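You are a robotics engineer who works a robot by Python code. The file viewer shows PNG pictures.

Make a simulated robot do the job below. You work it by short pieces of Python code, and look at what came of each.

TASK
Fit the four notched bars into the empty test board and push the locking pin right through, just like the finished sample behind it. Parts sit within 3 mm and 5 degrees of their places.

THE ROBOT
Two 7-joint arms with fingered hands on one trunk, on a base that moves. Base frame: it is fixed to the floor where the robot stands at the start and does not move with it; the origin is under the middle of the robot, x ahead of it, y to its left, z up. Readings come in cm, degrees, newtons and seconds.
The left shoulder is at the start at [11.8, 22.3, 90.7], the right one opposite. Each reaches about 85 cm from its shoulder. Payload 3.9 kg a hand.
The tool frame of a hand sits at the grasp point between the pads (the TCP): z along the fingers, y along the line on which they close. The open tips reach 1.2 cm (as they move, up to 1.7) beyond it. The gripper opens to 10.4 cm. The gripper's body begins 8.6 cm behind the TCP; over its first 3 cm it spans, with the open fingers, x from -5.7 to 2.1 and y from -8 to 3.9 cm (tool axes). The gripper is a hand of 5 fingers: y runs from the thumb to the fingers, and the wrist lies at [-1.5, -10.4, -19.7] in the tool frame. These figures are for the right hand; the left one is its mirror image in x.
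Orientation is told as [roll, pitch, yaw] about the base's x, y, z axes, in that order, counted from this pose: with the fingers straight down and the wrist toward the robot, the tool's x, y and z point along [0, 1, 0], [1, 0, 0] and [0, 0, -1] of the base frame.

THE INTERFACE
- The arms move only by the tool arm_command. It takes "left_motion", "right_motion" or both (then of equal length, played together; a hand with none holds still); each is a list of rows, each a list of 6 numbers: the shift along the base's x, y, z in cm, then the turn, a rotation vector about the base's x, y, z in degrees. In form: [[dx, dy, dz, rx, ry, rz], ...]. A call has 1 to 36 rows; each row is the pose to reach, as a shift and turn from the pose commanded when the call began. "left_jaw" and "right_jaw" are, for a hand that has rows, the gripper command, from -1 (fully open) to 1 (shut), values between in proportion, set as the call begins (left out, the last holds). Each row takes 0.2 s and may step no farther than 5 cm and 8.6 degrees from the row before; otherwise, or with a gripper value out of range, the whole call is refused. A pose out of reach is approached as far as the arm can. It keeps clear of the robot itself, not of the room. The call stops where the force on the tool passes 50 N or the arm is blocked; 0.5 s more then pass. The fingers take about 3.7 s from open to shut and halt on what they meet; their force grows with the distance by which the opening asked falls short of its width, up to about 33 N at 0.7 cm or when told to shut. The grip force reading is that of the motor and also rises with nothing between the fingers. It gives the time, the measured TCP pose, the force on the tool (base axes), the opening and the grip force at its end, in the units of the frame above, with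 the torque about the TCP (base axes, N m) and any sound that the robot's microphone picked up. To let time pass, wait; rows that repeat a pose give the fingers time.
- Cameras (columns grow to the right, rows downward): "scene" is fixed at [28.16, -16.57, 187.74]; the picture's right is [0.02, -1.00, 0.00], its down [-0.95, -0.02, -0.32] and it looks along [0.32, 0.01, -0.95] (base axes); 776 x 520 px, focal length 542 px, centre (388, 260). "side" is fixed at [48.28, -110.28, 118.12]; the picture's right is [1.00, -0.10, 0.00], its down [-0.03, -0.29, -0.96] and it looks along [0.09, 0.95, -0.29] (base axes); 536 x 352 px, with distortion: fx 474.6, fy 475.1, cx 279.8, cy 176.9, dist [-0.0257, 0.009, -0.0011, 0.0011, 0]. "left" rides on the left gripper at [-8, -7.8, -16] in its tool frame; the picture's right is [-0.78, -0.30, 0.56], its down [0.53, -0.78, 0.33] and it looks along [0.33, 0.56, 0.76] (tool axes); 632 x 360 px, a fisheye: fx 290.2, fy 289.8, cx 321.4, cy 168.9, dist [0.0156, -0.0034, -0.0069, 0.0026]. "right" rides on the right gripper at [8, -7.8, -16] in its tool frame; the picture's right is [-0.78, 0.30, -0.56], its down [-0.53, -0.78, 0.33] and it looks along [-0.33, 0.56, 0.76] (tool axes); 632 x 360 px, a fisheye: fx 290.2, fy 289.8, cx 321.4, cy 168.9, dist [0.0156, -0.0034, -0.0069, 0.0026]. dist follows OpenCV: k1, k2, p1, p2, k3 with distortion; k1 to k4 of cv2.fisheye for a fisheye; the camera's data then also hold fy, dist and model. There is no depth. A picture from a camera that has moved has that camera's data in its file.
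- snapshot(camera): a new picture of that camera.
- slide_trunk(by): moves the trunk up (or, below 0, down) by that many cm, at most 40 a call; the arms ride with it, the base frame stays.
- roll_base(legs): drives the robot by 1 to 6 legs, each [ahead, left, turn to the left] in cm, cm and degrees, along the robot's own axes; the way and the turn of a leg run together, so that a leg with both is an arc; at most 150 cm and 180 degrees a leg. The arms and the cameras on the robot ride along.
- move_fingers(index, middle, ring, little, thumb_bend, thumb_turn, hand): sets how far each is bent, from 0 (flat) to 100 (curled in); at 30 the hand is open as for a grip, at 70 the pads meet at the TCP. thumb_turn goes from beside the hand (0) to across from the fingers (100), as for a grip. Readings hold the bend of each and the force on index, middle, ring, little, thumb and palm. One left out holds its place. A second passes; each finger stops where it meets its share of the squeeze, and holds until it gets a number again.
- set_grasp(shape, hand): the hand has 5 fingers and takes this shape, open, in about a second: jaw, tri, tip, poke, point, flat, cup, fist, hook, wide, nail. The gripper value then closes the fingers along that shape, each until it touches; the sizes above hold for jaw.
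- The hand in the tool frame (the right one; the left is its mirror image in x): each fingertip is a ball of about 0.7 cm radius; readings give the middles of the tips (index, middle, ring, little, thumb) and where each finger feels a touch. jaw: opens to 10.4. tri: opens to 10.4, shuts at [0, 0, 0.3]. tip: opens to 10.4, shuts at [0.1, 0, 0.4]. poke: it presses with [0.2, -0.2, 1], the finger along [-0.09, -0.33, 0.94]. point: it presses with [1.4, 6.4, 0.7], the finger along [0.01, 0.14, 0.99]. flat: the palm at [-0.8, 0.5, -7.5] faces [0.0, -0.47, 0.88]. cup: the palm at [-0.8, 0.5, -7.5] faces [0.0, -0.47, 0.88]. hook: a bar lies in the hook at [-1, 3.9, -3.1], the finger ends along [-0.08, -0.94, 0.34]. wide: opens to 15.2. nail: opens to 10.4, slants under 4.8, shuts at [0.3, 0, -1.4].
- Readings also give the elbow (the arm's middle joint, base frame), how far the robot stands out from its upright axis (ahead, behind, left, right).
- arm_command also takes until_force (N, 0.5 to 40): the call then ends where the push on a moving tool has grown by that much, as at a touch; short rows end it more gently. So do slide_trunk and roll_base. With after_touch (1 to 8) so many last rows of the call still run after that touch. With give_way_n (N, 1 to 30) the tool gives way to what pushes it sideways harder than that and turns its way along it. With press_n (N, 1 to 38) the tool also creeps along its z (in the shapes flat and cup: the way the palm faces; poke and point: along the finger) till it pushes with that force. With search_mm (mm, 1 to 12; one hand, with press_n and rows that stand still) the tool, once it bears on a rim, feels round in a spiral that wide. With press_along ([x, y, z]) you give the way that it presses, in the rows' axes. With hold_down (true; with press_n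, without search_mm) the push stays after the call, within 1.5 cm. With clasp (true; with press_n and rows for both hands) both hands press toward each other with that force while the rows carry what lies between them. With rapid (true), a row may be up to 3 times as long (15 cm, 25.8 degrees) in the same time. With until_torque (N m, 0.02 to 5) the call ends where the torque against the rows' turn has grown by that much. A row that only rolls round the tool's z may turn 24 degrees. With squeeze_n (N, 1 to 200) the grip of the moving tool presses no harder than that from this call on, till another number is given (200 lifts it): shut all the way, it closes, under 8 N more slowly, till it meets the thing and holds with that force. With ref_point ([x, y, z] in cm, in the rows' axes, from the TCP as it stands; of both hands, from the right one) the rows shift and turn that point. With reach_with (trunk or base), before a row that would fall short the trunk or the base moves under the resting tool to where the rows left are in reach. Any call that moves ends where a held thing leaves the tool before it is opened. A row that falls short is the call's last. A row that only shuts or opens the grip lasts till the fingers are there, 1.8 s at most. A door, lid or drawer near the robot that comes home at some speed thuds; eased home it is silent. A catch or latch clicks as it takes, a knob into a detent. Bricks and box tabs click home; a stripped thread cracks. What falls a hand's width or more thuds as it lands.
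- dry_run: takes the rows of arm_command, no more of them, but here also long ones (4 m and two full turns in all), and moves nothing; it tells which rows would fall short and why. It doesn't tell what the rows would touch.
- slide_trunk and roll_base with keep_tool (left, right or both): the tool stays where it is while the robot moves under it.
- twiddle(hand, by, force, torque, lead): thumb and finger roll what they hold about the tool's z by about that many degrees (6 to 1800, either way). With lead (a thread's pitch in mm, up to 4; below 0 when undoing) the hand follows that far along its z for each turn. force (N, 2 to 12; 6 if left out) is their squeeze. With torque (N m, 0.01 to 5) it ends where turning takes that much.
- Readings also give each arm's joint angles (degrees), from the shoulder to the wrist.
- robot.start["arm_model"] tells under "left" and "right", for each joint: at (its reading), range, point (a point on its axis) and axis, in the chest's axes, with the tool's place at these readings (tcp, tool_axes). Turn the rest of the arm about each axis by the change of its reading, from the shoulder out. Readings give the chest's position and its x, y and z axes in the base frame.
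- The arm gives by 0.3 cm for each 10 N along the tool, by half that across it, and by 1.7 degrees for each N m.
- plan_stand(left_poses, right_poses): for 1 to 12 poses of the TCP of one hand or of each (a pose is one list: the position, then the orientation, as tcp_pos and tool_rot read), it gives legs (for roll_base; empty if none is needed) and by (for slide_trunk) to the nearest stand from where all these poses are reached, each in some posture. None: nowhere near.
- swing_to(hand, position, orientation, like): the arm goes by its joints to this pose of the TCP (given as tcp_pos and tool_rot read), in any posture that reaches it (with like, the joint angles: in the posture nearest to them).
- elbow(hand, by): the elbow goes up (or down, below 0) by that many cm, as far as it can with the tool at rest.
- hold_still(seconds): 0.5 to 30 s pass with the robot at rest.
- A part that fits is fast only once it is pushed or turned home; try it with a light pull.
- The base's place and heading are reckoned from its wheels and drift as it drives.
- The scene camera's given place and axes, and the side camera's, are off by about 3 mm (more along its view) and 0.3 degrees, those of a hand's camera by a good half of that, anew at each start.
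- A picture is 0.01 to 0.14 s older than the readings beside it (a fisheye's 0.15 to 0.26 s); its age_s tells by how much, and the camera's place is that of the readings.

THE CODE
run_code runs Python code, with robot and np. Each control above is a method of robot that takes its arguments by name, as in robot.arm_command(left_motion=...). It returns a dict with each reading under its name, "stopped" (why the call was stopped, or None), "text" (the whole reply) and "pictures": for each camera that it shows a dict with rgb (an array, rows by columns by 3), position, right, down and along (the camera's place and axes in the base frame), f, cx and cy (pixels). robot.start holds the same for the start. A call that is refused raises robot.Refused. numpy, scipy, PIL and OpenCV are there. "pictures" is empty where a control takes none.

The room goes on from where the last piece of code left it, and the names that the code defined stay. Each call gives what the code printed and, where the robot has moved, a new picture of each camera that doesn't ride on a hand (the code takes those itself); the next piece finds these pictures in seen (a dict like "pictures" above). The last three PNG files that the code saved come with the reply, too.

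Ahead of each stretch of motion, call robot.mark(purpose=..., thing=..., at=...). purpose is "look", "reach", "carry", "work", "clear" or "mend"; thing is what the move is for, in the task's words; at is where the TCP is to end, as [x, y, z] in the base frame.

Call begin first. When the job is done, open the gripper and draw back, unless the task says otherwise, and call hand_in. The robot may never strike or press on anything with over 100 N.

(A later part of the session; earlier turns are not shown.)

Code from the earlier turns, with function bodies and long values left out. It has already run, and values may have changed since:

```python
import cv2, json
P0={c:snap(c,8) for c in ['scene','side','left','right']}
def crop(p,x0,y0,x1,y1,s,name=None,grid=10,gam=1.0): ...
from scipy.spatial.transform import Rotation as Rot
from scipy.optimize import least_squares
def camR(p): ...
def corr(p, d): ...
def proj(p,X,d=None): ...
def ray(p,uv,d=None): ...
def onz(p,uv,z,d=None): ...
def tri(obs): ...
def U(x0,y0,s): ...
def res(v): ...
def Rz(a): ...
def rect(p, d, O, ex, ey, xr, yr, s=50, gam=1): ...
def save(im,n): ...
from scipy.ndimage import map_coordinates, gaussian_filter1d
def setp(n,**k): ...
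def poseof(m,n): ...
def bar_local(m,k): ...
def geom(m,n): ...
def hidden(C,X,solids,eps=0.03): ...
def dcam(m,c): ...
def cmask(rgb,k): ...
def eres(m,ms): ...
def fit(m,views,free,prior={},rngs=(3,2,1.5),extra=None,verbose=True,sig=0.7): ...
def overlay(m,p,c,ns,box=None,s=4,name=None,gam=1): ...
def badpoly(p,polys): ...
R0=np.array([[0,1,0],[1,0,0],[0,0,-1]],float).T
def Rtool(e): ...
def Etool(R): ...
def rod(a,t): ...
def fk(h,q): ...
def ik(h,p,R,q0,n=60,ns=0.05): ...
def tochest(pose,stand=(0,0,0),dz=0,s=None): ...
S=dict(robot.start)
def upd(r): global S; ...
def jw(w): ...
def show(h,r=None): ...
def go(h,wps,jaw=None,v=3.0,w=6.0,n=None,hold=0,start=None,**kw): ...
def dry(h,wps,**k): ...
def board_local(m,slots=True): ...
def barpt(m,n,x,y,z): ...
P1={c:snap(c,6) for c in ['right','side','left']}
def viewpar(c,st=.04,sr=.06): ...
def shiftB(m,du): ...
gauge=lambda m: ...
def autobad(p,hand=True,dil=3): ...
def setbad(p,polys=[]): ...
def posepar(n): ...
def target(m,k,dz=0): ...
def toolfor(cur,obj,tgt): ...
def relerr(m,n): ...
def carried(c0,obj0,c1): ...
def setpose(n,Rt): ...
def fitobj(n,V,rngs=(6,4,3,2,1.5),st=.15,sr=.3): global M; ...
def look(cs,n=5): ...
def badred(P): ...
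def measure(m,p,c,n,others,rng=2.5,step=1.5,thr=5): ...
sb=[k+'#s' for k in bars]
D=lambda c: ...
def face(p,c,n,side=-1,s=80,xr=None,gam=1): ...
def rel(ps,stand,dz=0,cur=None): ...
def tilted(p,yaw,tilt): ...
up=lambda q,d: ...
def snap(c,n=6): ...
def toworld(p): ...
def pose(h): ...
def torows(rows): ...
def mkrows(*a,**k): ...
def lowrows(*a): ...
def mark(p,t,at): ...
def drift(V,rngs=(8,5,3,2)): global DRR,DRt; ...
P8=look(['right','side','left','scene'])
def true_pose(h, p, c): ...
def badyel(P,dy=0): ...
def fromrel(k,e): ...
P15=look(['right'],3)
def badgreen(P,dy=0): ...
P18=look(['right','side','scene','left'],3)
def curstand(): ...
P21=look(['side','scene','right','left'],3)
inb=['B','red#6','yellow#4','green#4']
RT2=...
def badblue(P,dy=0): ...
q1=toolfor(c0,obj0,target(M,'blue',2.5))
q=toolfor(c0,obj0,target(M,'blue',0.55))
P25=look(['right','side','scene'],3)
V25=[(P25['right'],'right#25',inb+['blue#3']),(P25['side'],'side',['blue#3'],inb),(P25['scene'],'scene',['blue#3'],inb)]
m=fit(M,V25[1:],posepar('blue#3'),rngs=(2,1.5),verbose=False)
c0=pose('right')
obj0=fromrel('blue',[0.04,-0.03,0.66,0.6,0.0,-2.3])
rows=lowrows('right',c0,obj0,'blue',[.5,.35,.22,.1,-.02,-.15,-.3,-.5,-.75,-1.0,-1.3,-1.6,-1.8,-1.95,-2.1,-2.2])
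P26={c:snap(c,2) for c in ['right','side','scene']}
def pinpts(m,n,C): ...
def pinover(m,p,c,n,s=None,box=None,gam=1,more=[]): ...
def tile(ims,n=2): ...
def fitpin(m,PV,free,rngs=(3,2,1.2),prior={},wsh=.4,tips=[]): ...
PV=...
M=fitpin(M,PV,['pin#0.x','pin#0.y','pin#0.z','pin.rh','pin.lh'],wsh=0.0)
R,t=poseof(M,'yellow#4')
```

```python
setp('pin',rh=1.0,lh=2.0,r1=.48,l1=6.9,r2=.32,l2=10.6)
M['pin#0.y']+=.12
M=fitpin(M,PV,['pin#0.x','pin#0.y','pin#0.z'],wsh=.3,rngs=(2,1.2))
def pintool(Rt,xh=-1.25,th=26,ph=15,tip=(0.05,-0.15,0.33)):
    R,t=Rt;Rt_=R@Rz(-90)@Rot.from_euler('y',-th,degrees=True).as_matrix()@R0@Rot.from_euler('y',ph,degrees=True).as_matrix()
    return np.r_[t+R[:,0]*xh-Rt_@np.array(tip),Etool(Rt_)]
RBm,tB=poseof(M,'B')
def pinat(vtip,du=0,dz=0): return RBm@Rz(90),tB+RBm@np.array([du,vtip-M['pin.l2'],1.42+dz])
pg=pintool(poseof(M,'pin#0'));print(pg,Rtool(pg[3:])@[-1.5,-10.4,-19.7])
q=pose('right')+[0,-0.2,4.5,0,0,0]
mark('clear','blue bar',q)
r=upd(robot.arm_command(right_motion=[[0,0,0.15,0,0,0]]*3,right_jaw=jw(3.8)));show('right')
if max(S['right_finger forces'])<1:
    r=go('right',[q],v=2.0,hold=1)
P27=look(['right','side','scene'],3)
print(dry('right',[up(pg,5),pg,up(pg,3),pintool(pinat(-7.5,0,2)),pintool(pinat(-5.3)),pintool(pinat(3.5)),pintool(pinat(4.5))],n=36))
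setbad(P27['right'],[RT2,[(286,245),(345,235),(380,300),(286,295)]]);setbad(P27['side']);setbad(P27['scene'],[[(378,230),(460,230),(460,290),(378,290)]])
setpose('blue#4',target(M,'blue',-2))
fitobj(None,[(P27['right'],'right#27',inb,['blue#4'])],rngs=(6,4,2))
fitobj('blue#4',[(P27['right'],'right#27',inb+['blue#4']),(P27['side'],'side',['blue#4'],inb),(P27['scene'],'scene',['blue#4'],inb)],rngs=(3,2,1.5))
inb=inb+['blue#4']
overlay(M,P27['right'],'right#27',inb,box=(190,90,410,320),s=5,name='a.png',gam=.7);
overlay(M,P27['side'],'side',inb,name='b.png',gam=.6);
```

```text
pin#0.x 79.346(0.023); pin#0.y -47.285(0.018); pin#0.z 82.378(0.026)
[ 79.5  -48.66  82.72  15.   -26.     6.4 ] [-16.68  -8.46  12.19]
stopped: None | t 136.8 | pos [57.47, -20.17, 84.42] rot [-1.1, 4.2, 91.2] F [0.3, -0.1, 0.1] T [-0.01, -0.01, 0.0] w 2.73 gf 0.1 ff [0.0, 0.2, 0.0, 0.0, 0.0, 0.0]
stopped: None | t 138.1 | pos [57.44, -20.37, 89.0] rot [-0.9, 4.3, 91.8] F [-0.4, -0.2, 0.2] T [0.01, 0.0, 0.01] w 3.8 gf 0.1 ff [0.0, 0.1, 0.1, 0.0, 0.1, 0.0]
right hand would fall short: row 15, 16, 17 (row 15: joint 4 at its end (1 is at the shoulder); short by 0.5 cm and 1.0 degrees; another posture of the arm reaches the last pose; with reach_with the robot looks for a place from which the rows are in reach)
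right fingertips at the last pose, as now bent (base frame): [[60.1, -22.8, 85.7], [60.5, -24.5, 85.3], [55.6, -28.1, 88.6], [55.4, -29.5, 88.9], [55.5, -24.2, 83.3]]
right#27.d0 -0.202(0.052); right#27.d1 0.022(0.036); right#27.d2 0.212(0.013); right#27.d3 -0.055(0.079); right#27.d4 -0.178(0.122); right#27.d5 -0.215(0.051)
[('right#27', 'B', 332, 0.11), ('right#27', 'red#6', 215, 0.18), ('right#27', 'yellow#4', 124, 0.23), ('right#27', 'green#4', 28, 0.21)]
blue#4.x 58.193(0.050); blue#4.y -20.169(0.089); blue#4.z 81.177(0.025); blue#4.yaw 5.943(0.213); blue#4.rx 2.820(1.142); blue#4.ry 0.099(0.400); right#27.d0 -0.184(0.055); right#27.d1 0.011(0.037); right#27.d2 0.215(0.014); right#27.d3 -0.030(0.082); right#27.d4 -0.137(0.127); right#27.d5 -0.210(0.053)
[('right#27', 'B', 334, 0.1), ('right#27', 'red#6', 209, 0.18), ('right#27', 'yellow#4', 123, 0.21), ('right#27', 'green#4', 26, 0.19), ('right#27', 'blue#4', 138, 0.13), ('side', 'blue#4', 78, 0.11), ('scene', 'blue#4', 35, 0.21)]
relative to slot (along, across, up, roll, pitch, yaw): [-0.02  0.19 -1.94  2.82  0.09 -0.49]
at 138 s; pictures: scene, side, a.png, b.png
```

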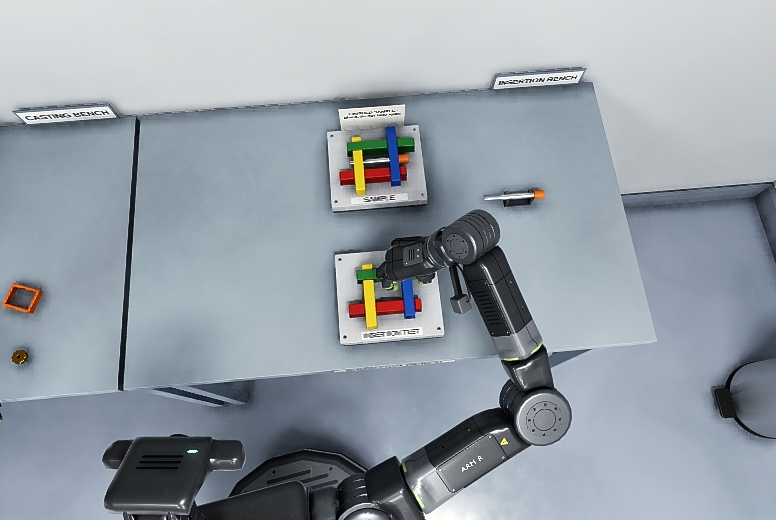

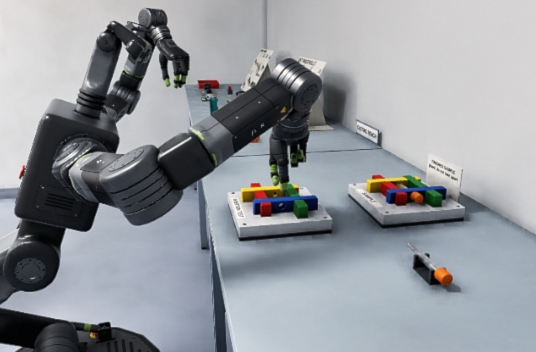

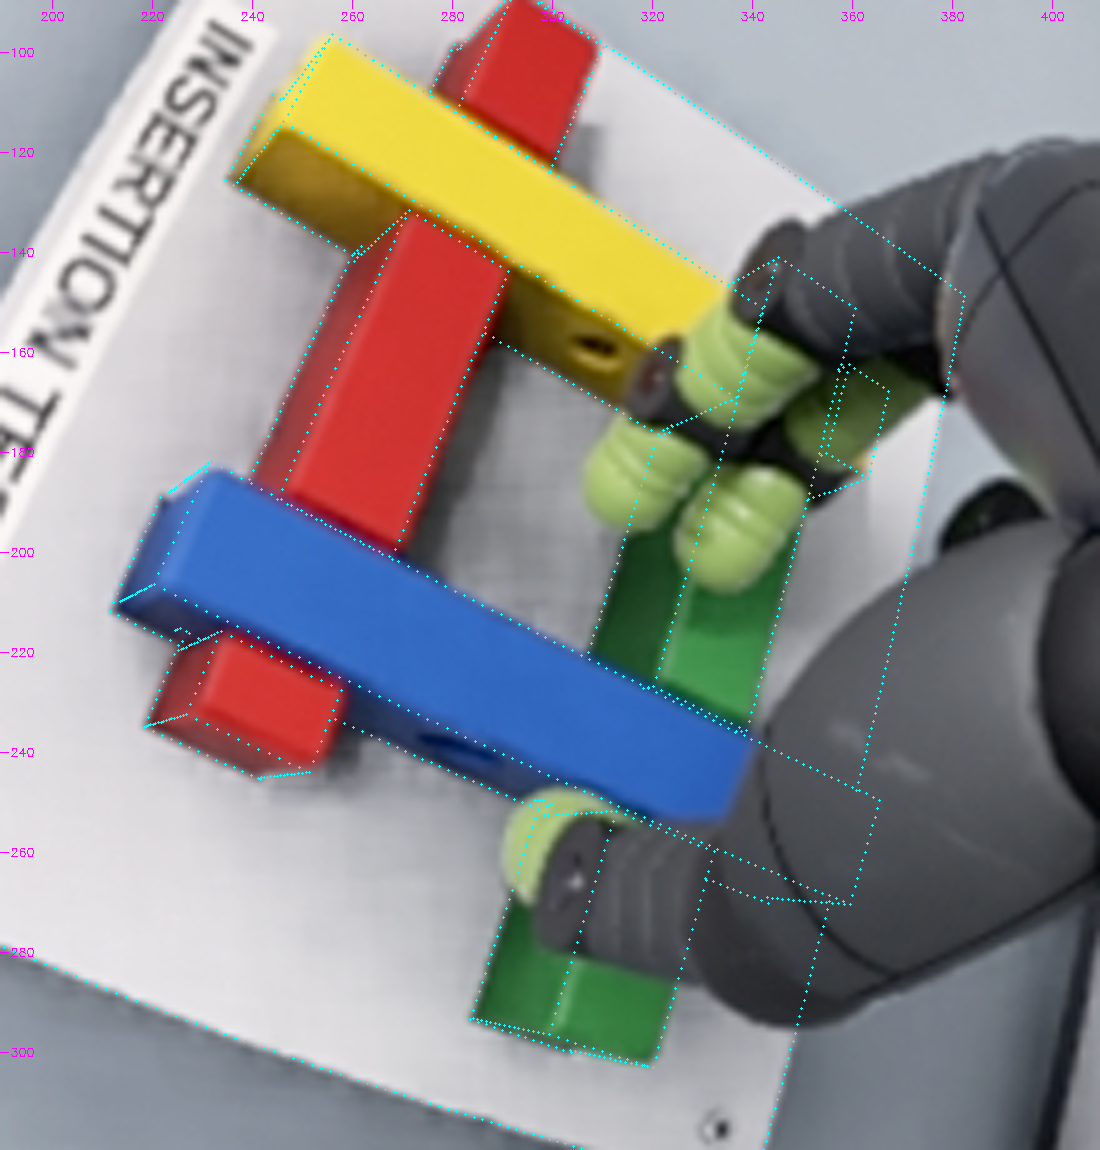

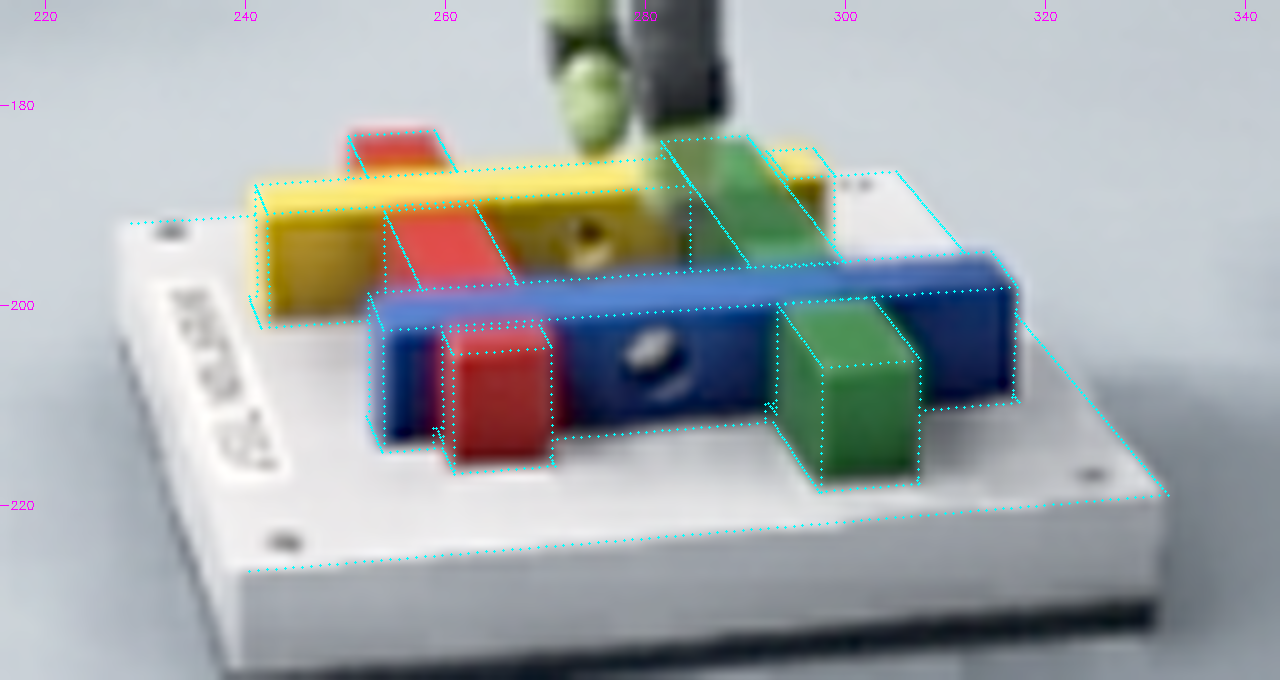

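```python
setpose('blue#4',fromrel('blue',[-0.02,0.02,-1.97,0,0,-0.3]))
R,t=poseof(M,'blue#4');save(np.vstack([rect(P27['side'],D('side'),t-R[:,1]*M['bar.W']/2,R[:,0],R[:,2],(-3.5,1.5),(2,5),150,.5),rect(P21['right'],D('right'),barpt(M,'blue',0,-1,0),poseof(M,'blue')[0][:,0],np.array([0,0,1.]),(-3.5,1.5),(2,5),150,.7)]),'c.png')
cs=curstand();print(cs)
for th,ph,ds in [(26,15,(0,0,0)),(26,8,(0,0,0)),(26,0,(0,0,0)),(30,8,(0,0,0)),(26,15,(3,-3,0)),(26,15,(2,-5,0))]:
    stand=cs+ds;f=lambda ps:rel(ps,stand,cur=cs);T=lambda Rt:pintool(Rt,th=th,ph=ph);g_=T(poseof(M,'pin#0'))
    print(th,ph,ds,dry('right',[f(x) for x in [up(g_,5),g_,up(g_,3),T(pinat(-7.5,0,2)),T(pinat(-5.3)),T(pinat(3.5)),T(pinat(5))]],n=36).split('right fingertips')[0].strip()[:150])
    for ps in (g_,up(g_,4),T(pinat(-5.3)),T(pinat(5))):
        p,R,Rc,pc=tochest(ps,stand,0);q,e,mg,pts=ik('right',p,R,S['right_joint angles'],n=80);print('    ',q.round(0),round(e,2),(Rc@pts[3]+pc).round(0))
```

```text
[-0.39  4.72 15.51]
26 15 (0, 0, 0) right hand would fall short: row 16, 17, 19 (row 16: joint 4 at its end (1 is at the shoulder); short by 0.9 cm and 1.0 degrees; another posture of th
     [-62. 116. 103.  10. 131. -64. -55.] 0.01 [ 41. -36.  93.]
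     [-54. 120. 100.   5. 127. -68. -54.] 0.05 [ 38. -38.  94.]
     [ -7.  61.  69. 112.  86. -66.   5.] 0.0 [ 19. -44.  78.]
     [ -9.  64.  63. 129.  75. -63.  28.] 0.0 [ 19. -44.  79.]
26 8 (0, 0, 0) every row is in reach
     [-51. 107.  74.  34. 141. -48. -48.] 0.0 [ 36. -40.  93.]
     [-47. 109.  78.  30. 133. -53. -45.] 0.0 [ 36. -40.  95.]
     [ -9.  61.  69. 116.  79. -67.   9.] 0.0 [ 18. -44.  78.]
     [-10.  67.  63. 132.  67. -66.  33.] 0.0 [ 20. -45.  81.]
26 0 (0, 0, 0) every row is in reach
     [-38. 103.  59.  47. 130. -37. -39.] 0.0 [ 33. -42.  94.]
     [-34. 104.  62.  45. 124. -42. -36.] 0.0 [ 34. -41.  95.]
     [-10.  62.  69. 121.  70. -68.  13.] 0.0 [ 19. -44.  79.]
     [-10.  70.  62. 136.  59. -70.  37.] 0.0 [ 21. -45.  82.]
30 8 (0, 0, 0) every row is in reach
     [-51. 104.  72.  39. 146. -43. -52.] 0.0 [ 34. -41.  93.]
     [-46. 105.  74.  36. 138. -48. -47.] 0.0 [ 35. -41.  94.]
     [ -8.  58.  69. 118.  78. -63.   7.] 0.0 [ 18. -43.  77.]
     [ -9.  63.  62. 134.  64. -63.  32.] 0.0 [ 19. -44.  79.]
26 15 (3, -3, 0) every row is in reach
     [-38.  99.  61.  48. 143. -46. -43.] 0.0 [ 35. -46.  93.]
     [-35. 101.  65.  46. 136. -51. -38.] 0.0 [ 35. -45.  94.]
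     [ -9.  57.  72. 121.  85. -68.  11.] 0.0 [ 20. -46.  77.]
     [-10.  63.  65. 137.  72. -65.  35.] 0.0 [ 22. -47.  79.]
26 15 (2, -5, 0) every row is in reach
     [-39. 100.  61.  51. 142. -43. -40.] 0.0 [ 34. -48.  93.]
     [-35. 101.  64.  49. 135. -48. -35.] 0.0 [ 34. -47.  94.]
     [ -9.  60.  69. 123.  82. -66.  16.] 0.0 [ 20. -49.  78.]
     [ -9.  67.  61. 138.  68. -64.  42.] 0.0 [ 22. -50.  81.]
at 138 s; pictures: scene, side, c.png
```

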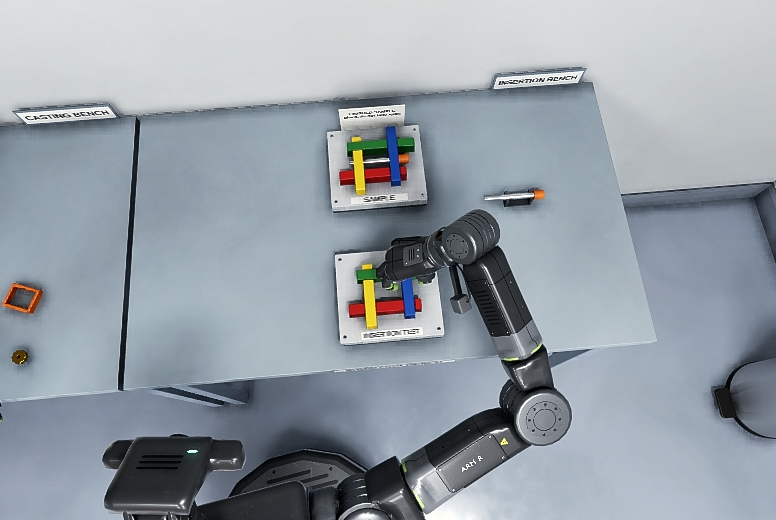

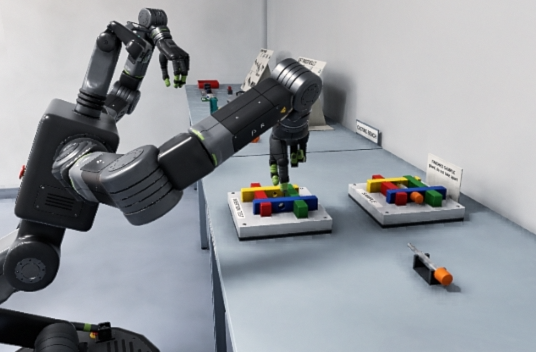

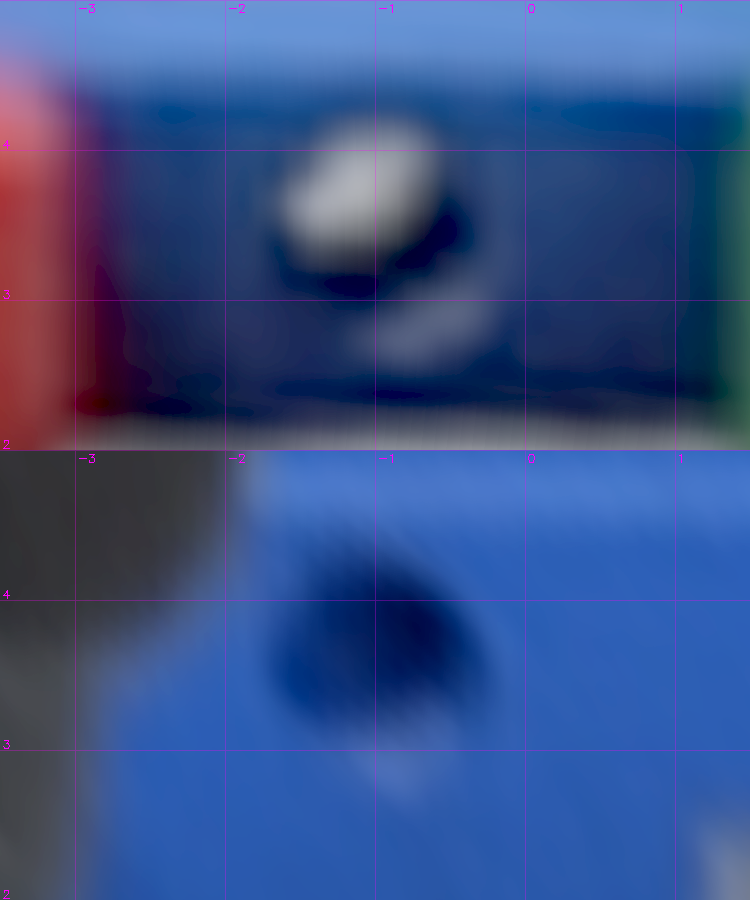

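```python
TH,PH=27,7
T=lambda Rt,**k:pintool(Rt,th=TH,ph=PH,**k)
pg=T(poseof(M,'pin#0'))
mark('reach','locking pin',pg)
r=upd(robot.set_grasp(shape='tip',hand='right'));print(S['right_fingertips'])
wp=[np.r_[74,-42,90.5,6,-22,20],pg+[-0.8,0,3.5,0,0,0]];print(dry('right',wp))
r=go('right',wp,jaw=jw(3.8),hold=2);print(S['right_fingertips'],S['right_joint angles'],S['right_elbow'])
P28=look(['right','side','scene'],3)
crop(P28['right'],0,0,632,360,2,'a.png',grid=20)
save(pinover(M,P28['right'],'right','pin#0',s=8),'b.png')
save(pinover(M,P28['side'],'side','pin#0',s=7,box=(370,190,500,305)),'c.png')
```

```text
[[0.08, 5.87, 0.19], [-0.81, -0.4, -4.47], [-2.51, -0.66, -5.48], [-3.73, -0.94, -6.22], [-0.04, -5.83, 0.18]]
every row is in reach
right fingertips at the last pose, as now bent (base frame): [[84.1, -47.9, 88.6], [76.6, -50.2, 89.8], [76.1, -52.0, 90.4], [75.8, -53.3, 90.8], [73.7, -49.1, 83.3]]
stopped: None | t 145.0 | pos [78.7, -48.59, 86.09] rot [6.8, -27.0, 6.3] F [0.5, -0.7, -0.7] T [-0.01, -0.01, 0.02] w 3.56 gf 0.1 ff [0.1, 0.0, 0.0, 0.1, 0.1, 0.1]
[[0.07, 2.6, 0.41], [-0.91, -0.4, -4.65], [-2.51, -0.66, -5.48], [-3.62, -0.9, -6.22], [-0.03, -2.73, 0.33]] [-47.1, 102.8, 80.8, 41.1, 126.5, -48.6, -39.9] [33.94, -41.35, 93.61]
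at 145 s; pictures: scene, side, a.png, b.png, c.png
```

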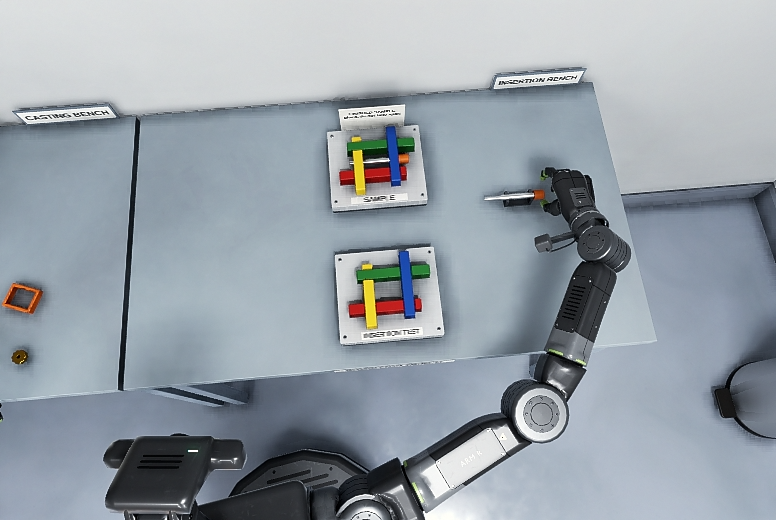

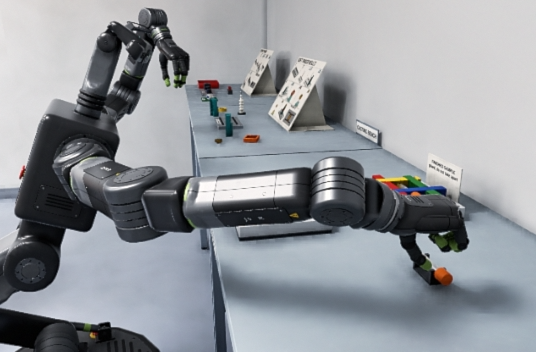

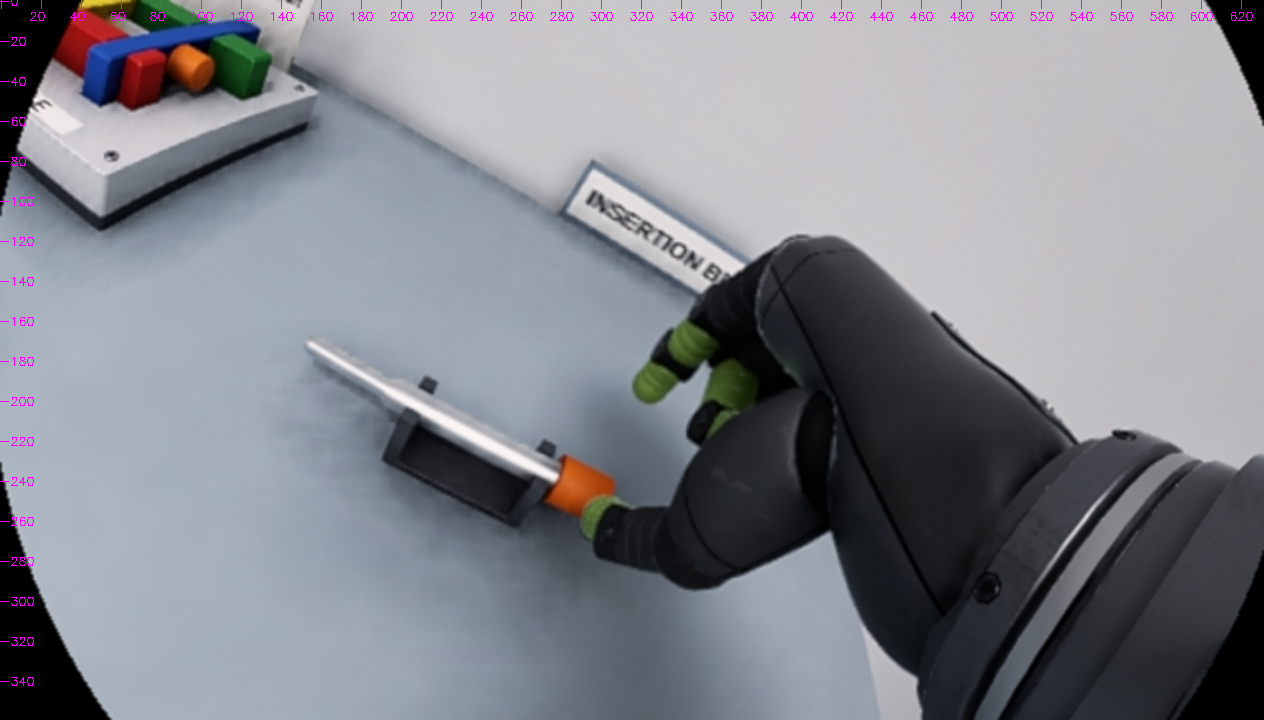

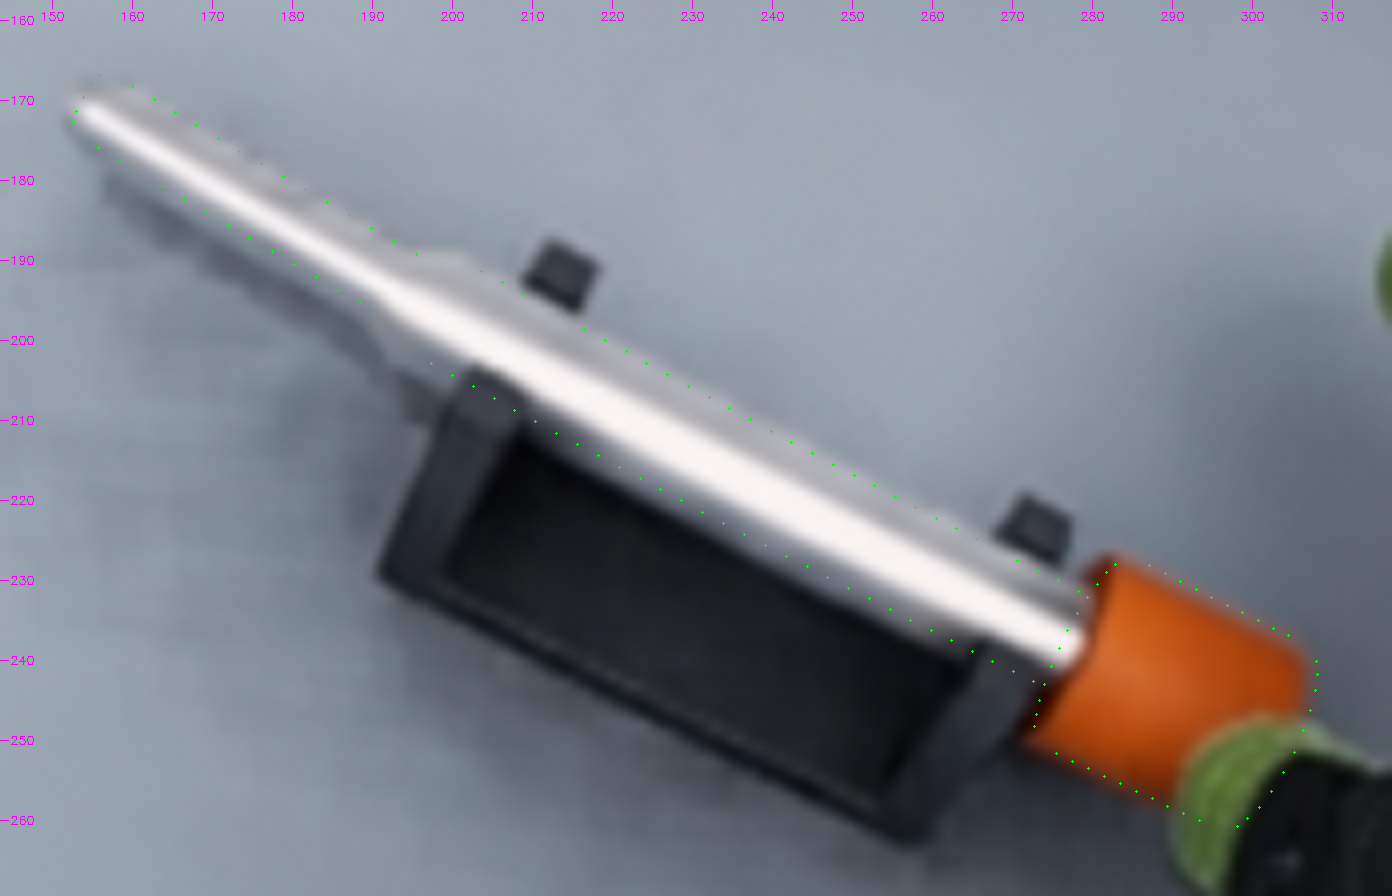

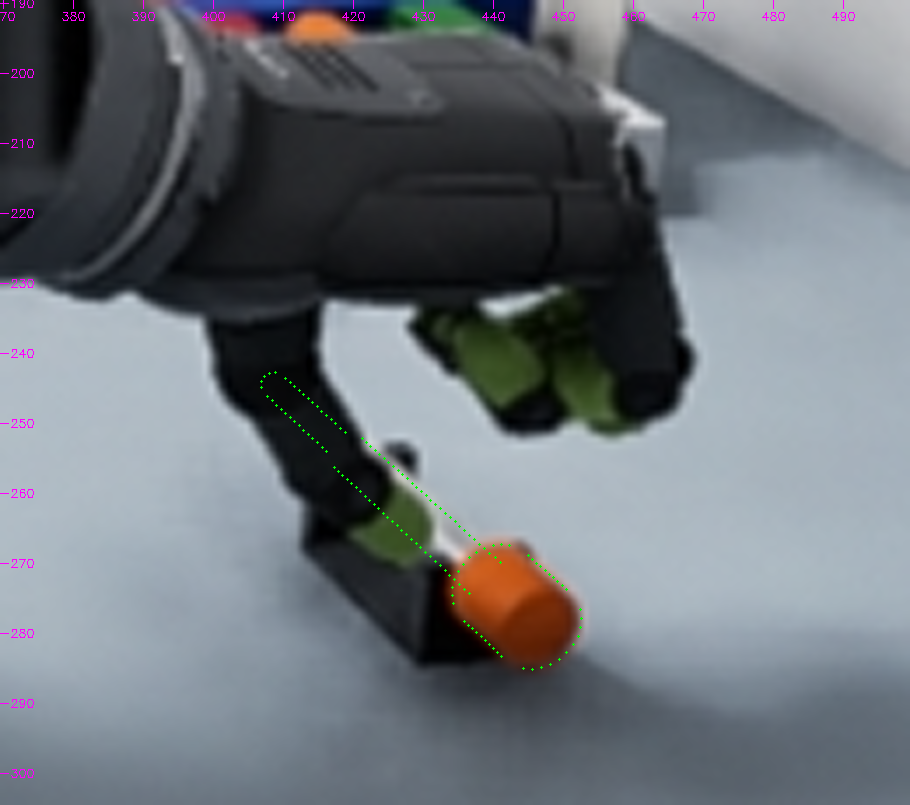

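```python
def tipsw(h,q=None):
    q=pose(h) if q is None else q;return np.array(S[h+'_fingertips'])@Rtool(q[3:]).T+q[:3]
def ball(X,r,p,c):
    R,C=corr(p,D(c));w=X-C;w/=np.linalg.norm(w);a=np.cross(w,[0.3,0.2,1]);a/=np.linalg.norm(a);b=np.cross(w,a);t=np.linspace(0,2*np.pi,24)[:,None];return X+r*(a*np.cos(t)+b*np.sin(t))
setbad(P28['right'])
fitobj(None,[(P28['right'],'right#28',['S']+sb)],rngs=(4,2),st=.15,sr=.2)
tp=true_pose('right',P28['right'],'right#28');print(tp-pose('right'))
tw=tipsw('right')
save(tile([pinover(M,P28['side'],'side','pin#0',s=11,box=(405,235,468,290),more=[ball(tw[i],.7,P28['side'],'side') for i in (0,4)]),
pinover(M,P28['scene'],'scene','pin#0',s=11,box=(515,162,578,217),more=[ball(tw[i],.7,P28['scene'],'scene') for i in (0,4)]),
pinover(M,P28['right'],'right','pin#0',s=6,box=(255,172,370,273),more=[ball(tw[i],.7,P28['right'],'right') for i in (0,4)]),
pinover(M,P28['right'],'right#28','pin#0',s=6,box=(255,172,370,273))]),'a.png')
```

```text
right#28.d0 0.123(0.087); right#28.d1 0.006(0.058); right#28.d2 -0.130(0.075); right#28.d3 -0.025(0.074); right#28.d4 -0.076(0.126); right#28.d5 -0.036(0.132)
[('right#28', 'S', 87, 0.08), ('right#28', 'red#s', 80, 0.23), ('right#28', 'green#s', 83, 0.2), ('right#28', 'blue#s', 133, 0.24)]
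[-0.09 -0.1   0.14 -0.01 -0.07 -0.05]
at 145 s; pictures: a.png
```

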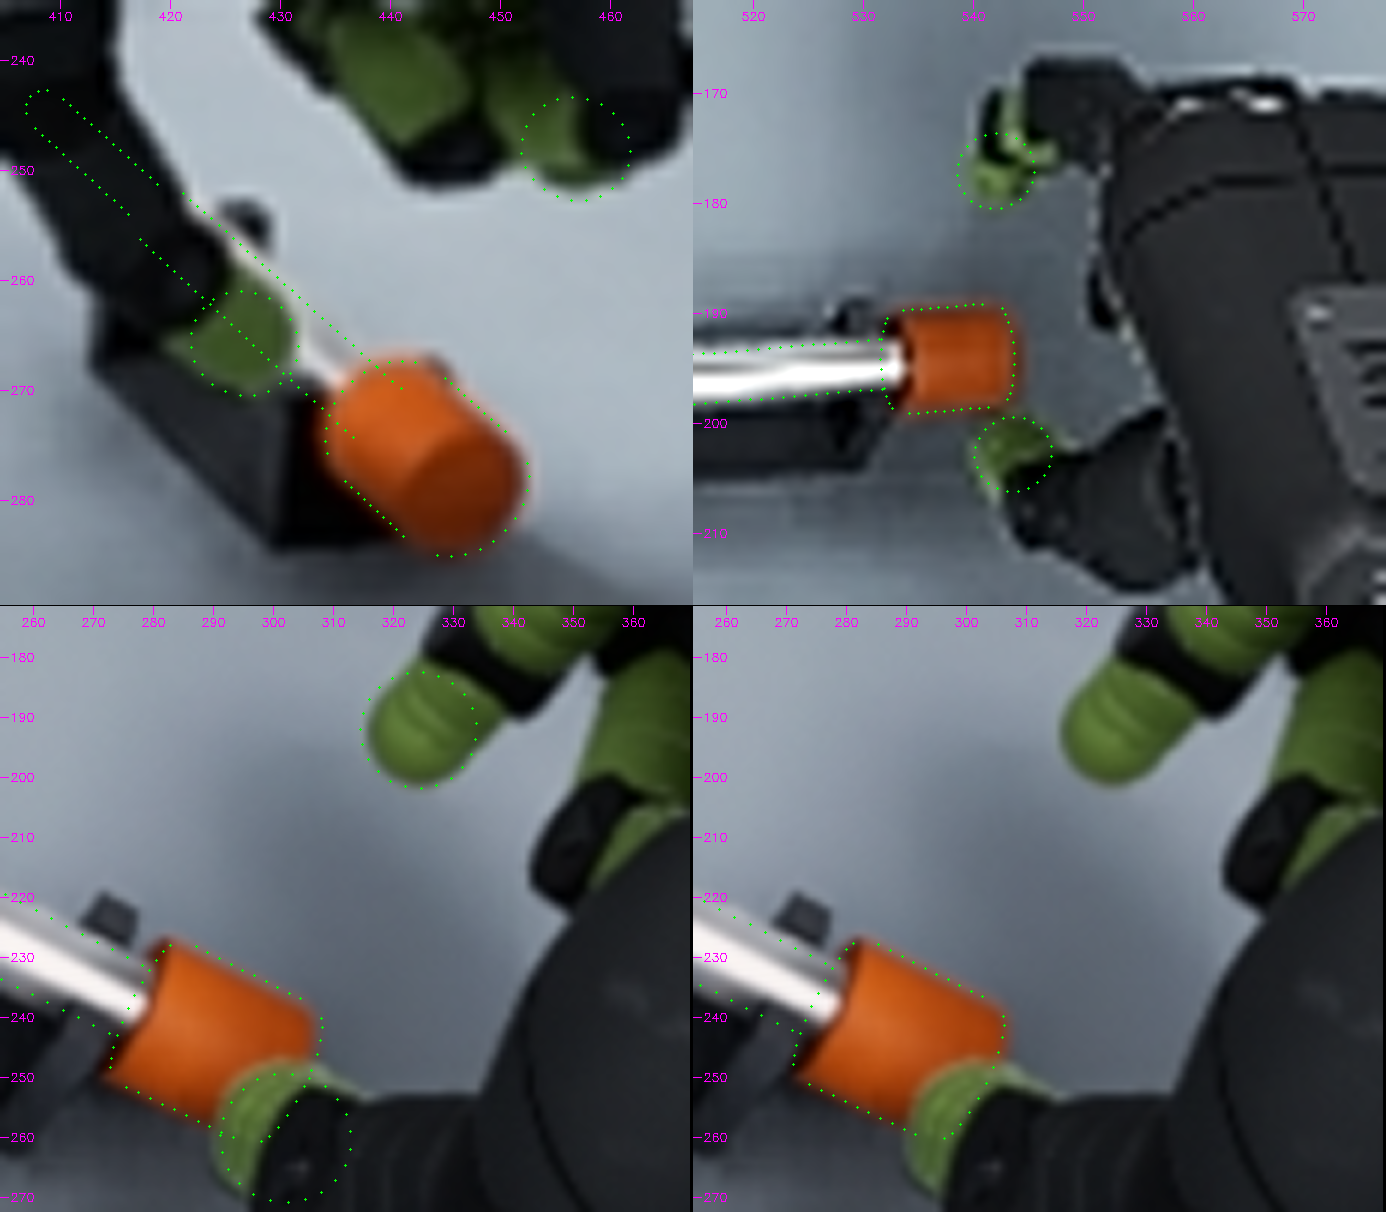

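```python
pg=T(poseof(M,'pin#0'),xh=-1.2,tip=(0.02,-0.1,0.35))
r=go('right',[pg],v=1.5,start=tp,hold=1)
P29=look(['right','side','scene'],3);setbad(P29['right'])
for i in range(6): M['right#29.d%d'%i]=M['right#28.d%d'%i]
fitobj(None,[(P29['right'],'right#29',['S']+sb)],rngs=(4,2),st=.15,sr=.2)
tp=true_pose('right',P29['right'],'right#29');print(tp-pose('right'),tp-pg)
tw=tipsw('right',tp)
print('head point in tool frame',Rtool(tp[3:]).T@(barpt(M,'pin#0',-1.2,0,0)-tp[:3]))
save(tile([pinover(M,P29['side'],'side','pin#0',s=11,box=(412,250,475,305),more=[ball(tw[i],.65,P29['side'],'side') for i in (0,4)],gam=.7),
pinover(M,P29['scene'],'scene','pin#0',s=11,box=(510,168,573,223),more=[ball(tw[i],.65,P29['scene'],'scene') for i in (0,4)],gam=.7),
pinover(M,P29['right'],'right#29','pin#0',s=6,box=(255,172,370,273),more=[ball(tw[i],.65,P29['right'],'right#29') for i in (0,4)])]),'a.png')
```

```text
stopped: None | t 146.3 | pos [79.47, -48.57, 82.8] rot [6.8, -27.0, 6.1] F [-0.2, -0.2, 0.0] T [0.01, 0.0, -0.01] w 3.56 gf 0.0 ff [0.1, 0.0, 0.0, 0.1, 0.0, 0.0]
right#29.d0 0.141(0.111); right#29.d1 -0.101(0.070); right#29.d2 -0.221(0.083); right#29.d3 0.030(0.103); right#29.d4 -0.009(0.160); right#29.d5 -0.144(0.168)
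[('right#29', 'S', 89, 0.06), ('right#29', 'red#s', 41, 0.24), ('right#29', 'green#s', 29, 0.18), ('right#29', 'blue#s', 14, 0.13)]
[-0.13 -0.03  0.24  0.13 -0.01 -0.15] [-0.08  0.04  0.31 -0.07 -0.01 -0.34]
head point in tool frame [-0.07 -0.17  0.65]
at 146 s; pictures: scene, side, a.png
```

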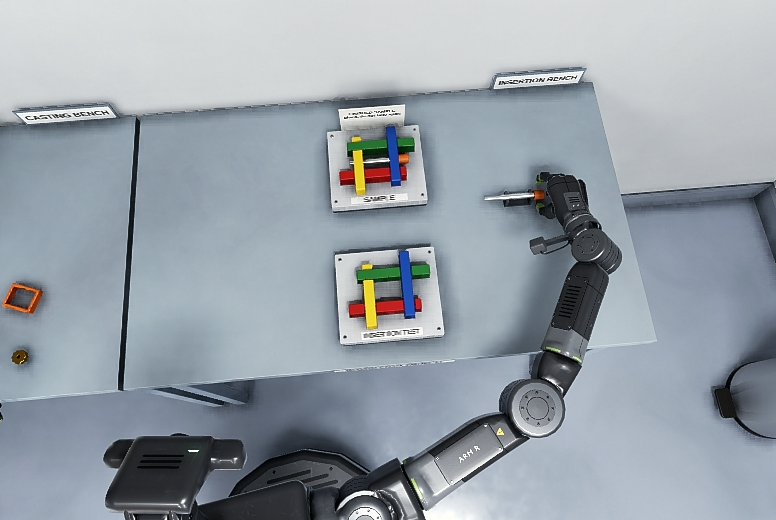

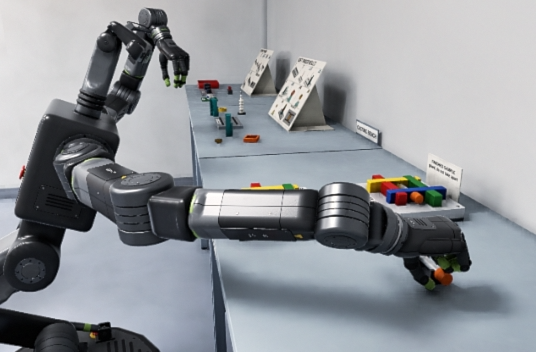

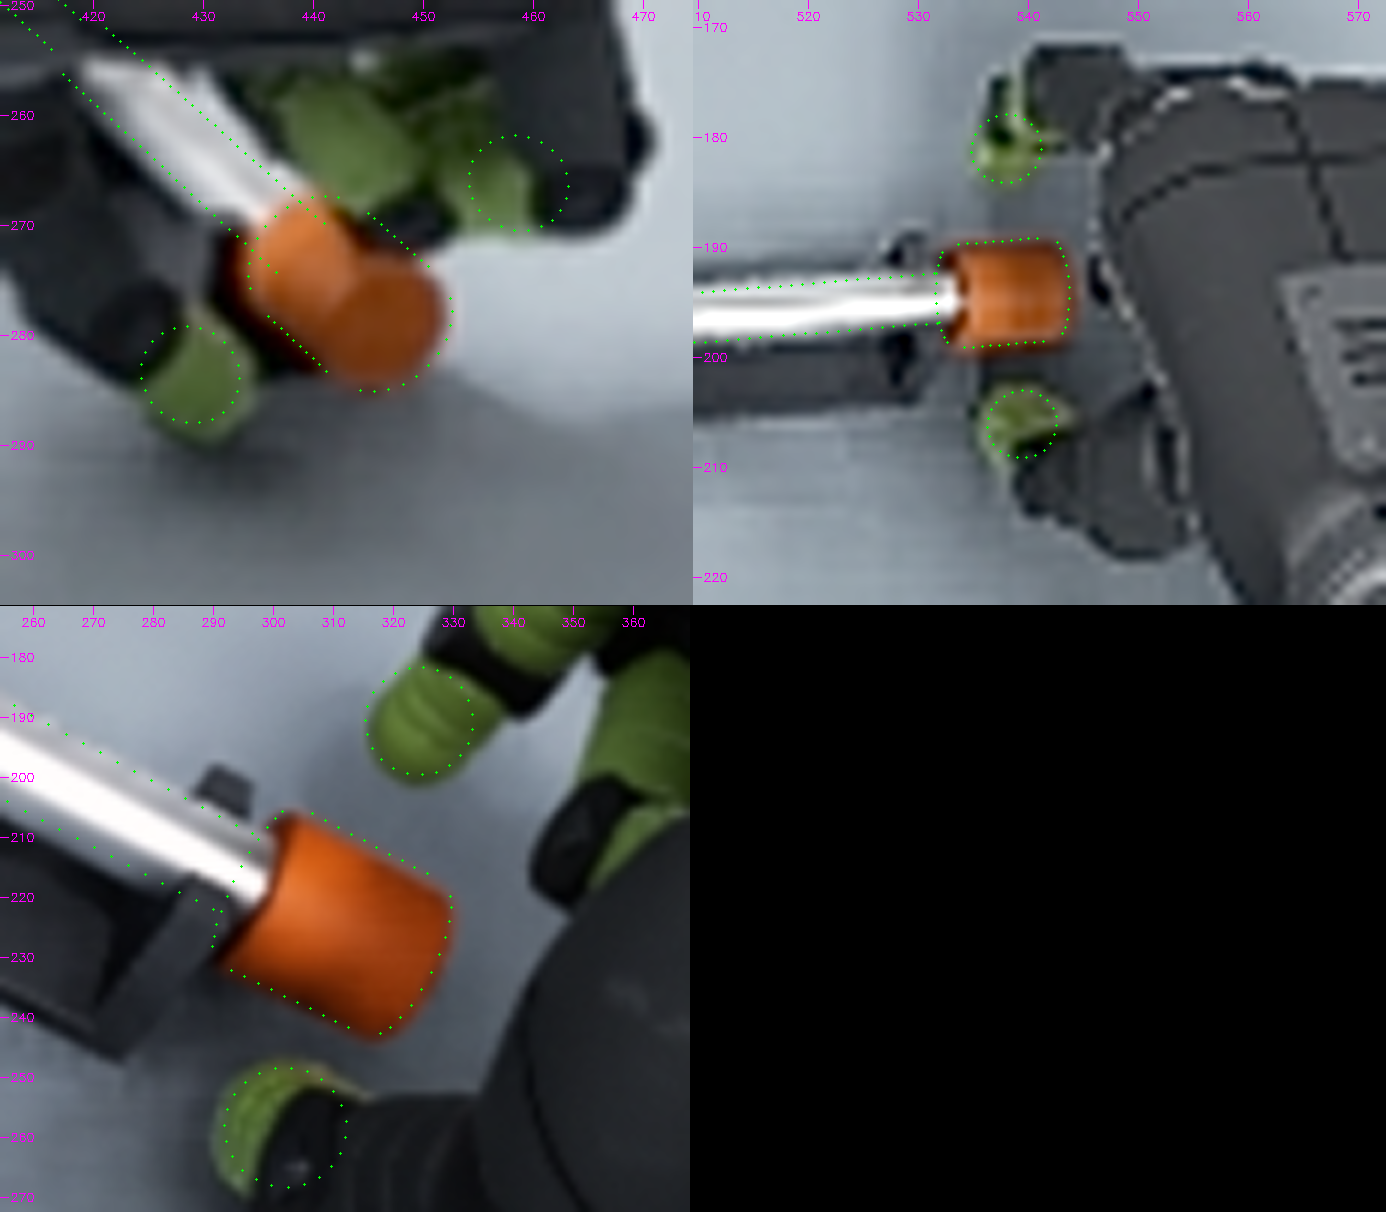

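```python
r=upd(robot.arm_command(right_motion=[[0.06,-0.02,-0.18,0,0,0]]*9,right_jaw=1,squeeze_n=13));show('right');print(S['right_fingertips'],S['right_touch'])
P30=look(['right','side','scene'],3);setbad(P30['right'])
for i in range(6): M['right#30.d%d'%i]=M['right#28.d%d'%i]
save(tile([pinover(M,P30['side'],'side','pin#0',s=11,box=(412,250,475,305),gam=.7),
pinover(M,P30['scene'],'scene','pin#0',s=8,box=(478,168,564,223),gam=.7)]),'a.png')
save(pinover(M,P30['right'],'right#30','pin#0',s=6,box=(160,135,370,285)),'b.png')
```

```text
stopped: None | t 148.5 | pos [79.52, -48.53, 82.39] rot [6.8, -27.0, 6.1] F [1.3, 0.5, 1.0] T [-0.01, -0.01, -0.01] w 1.28 gf 12.8 ff [13.5, 0.0, 0.1, 0.1, 12.2, 0.0]
[[0.34, 1.17, 0.53], [-0.94, -0.29, -5.7], [-2.49, -0.56, -6.45], [-3.57, -0.72, -6.96], [0.12, -1.58, 0.29]] [[0.29, 0.84, 0.38], None, None, None, [0.05, -1.11, 0.23]]
at 149 s; pictures: scene, side, a.png, b.png
```

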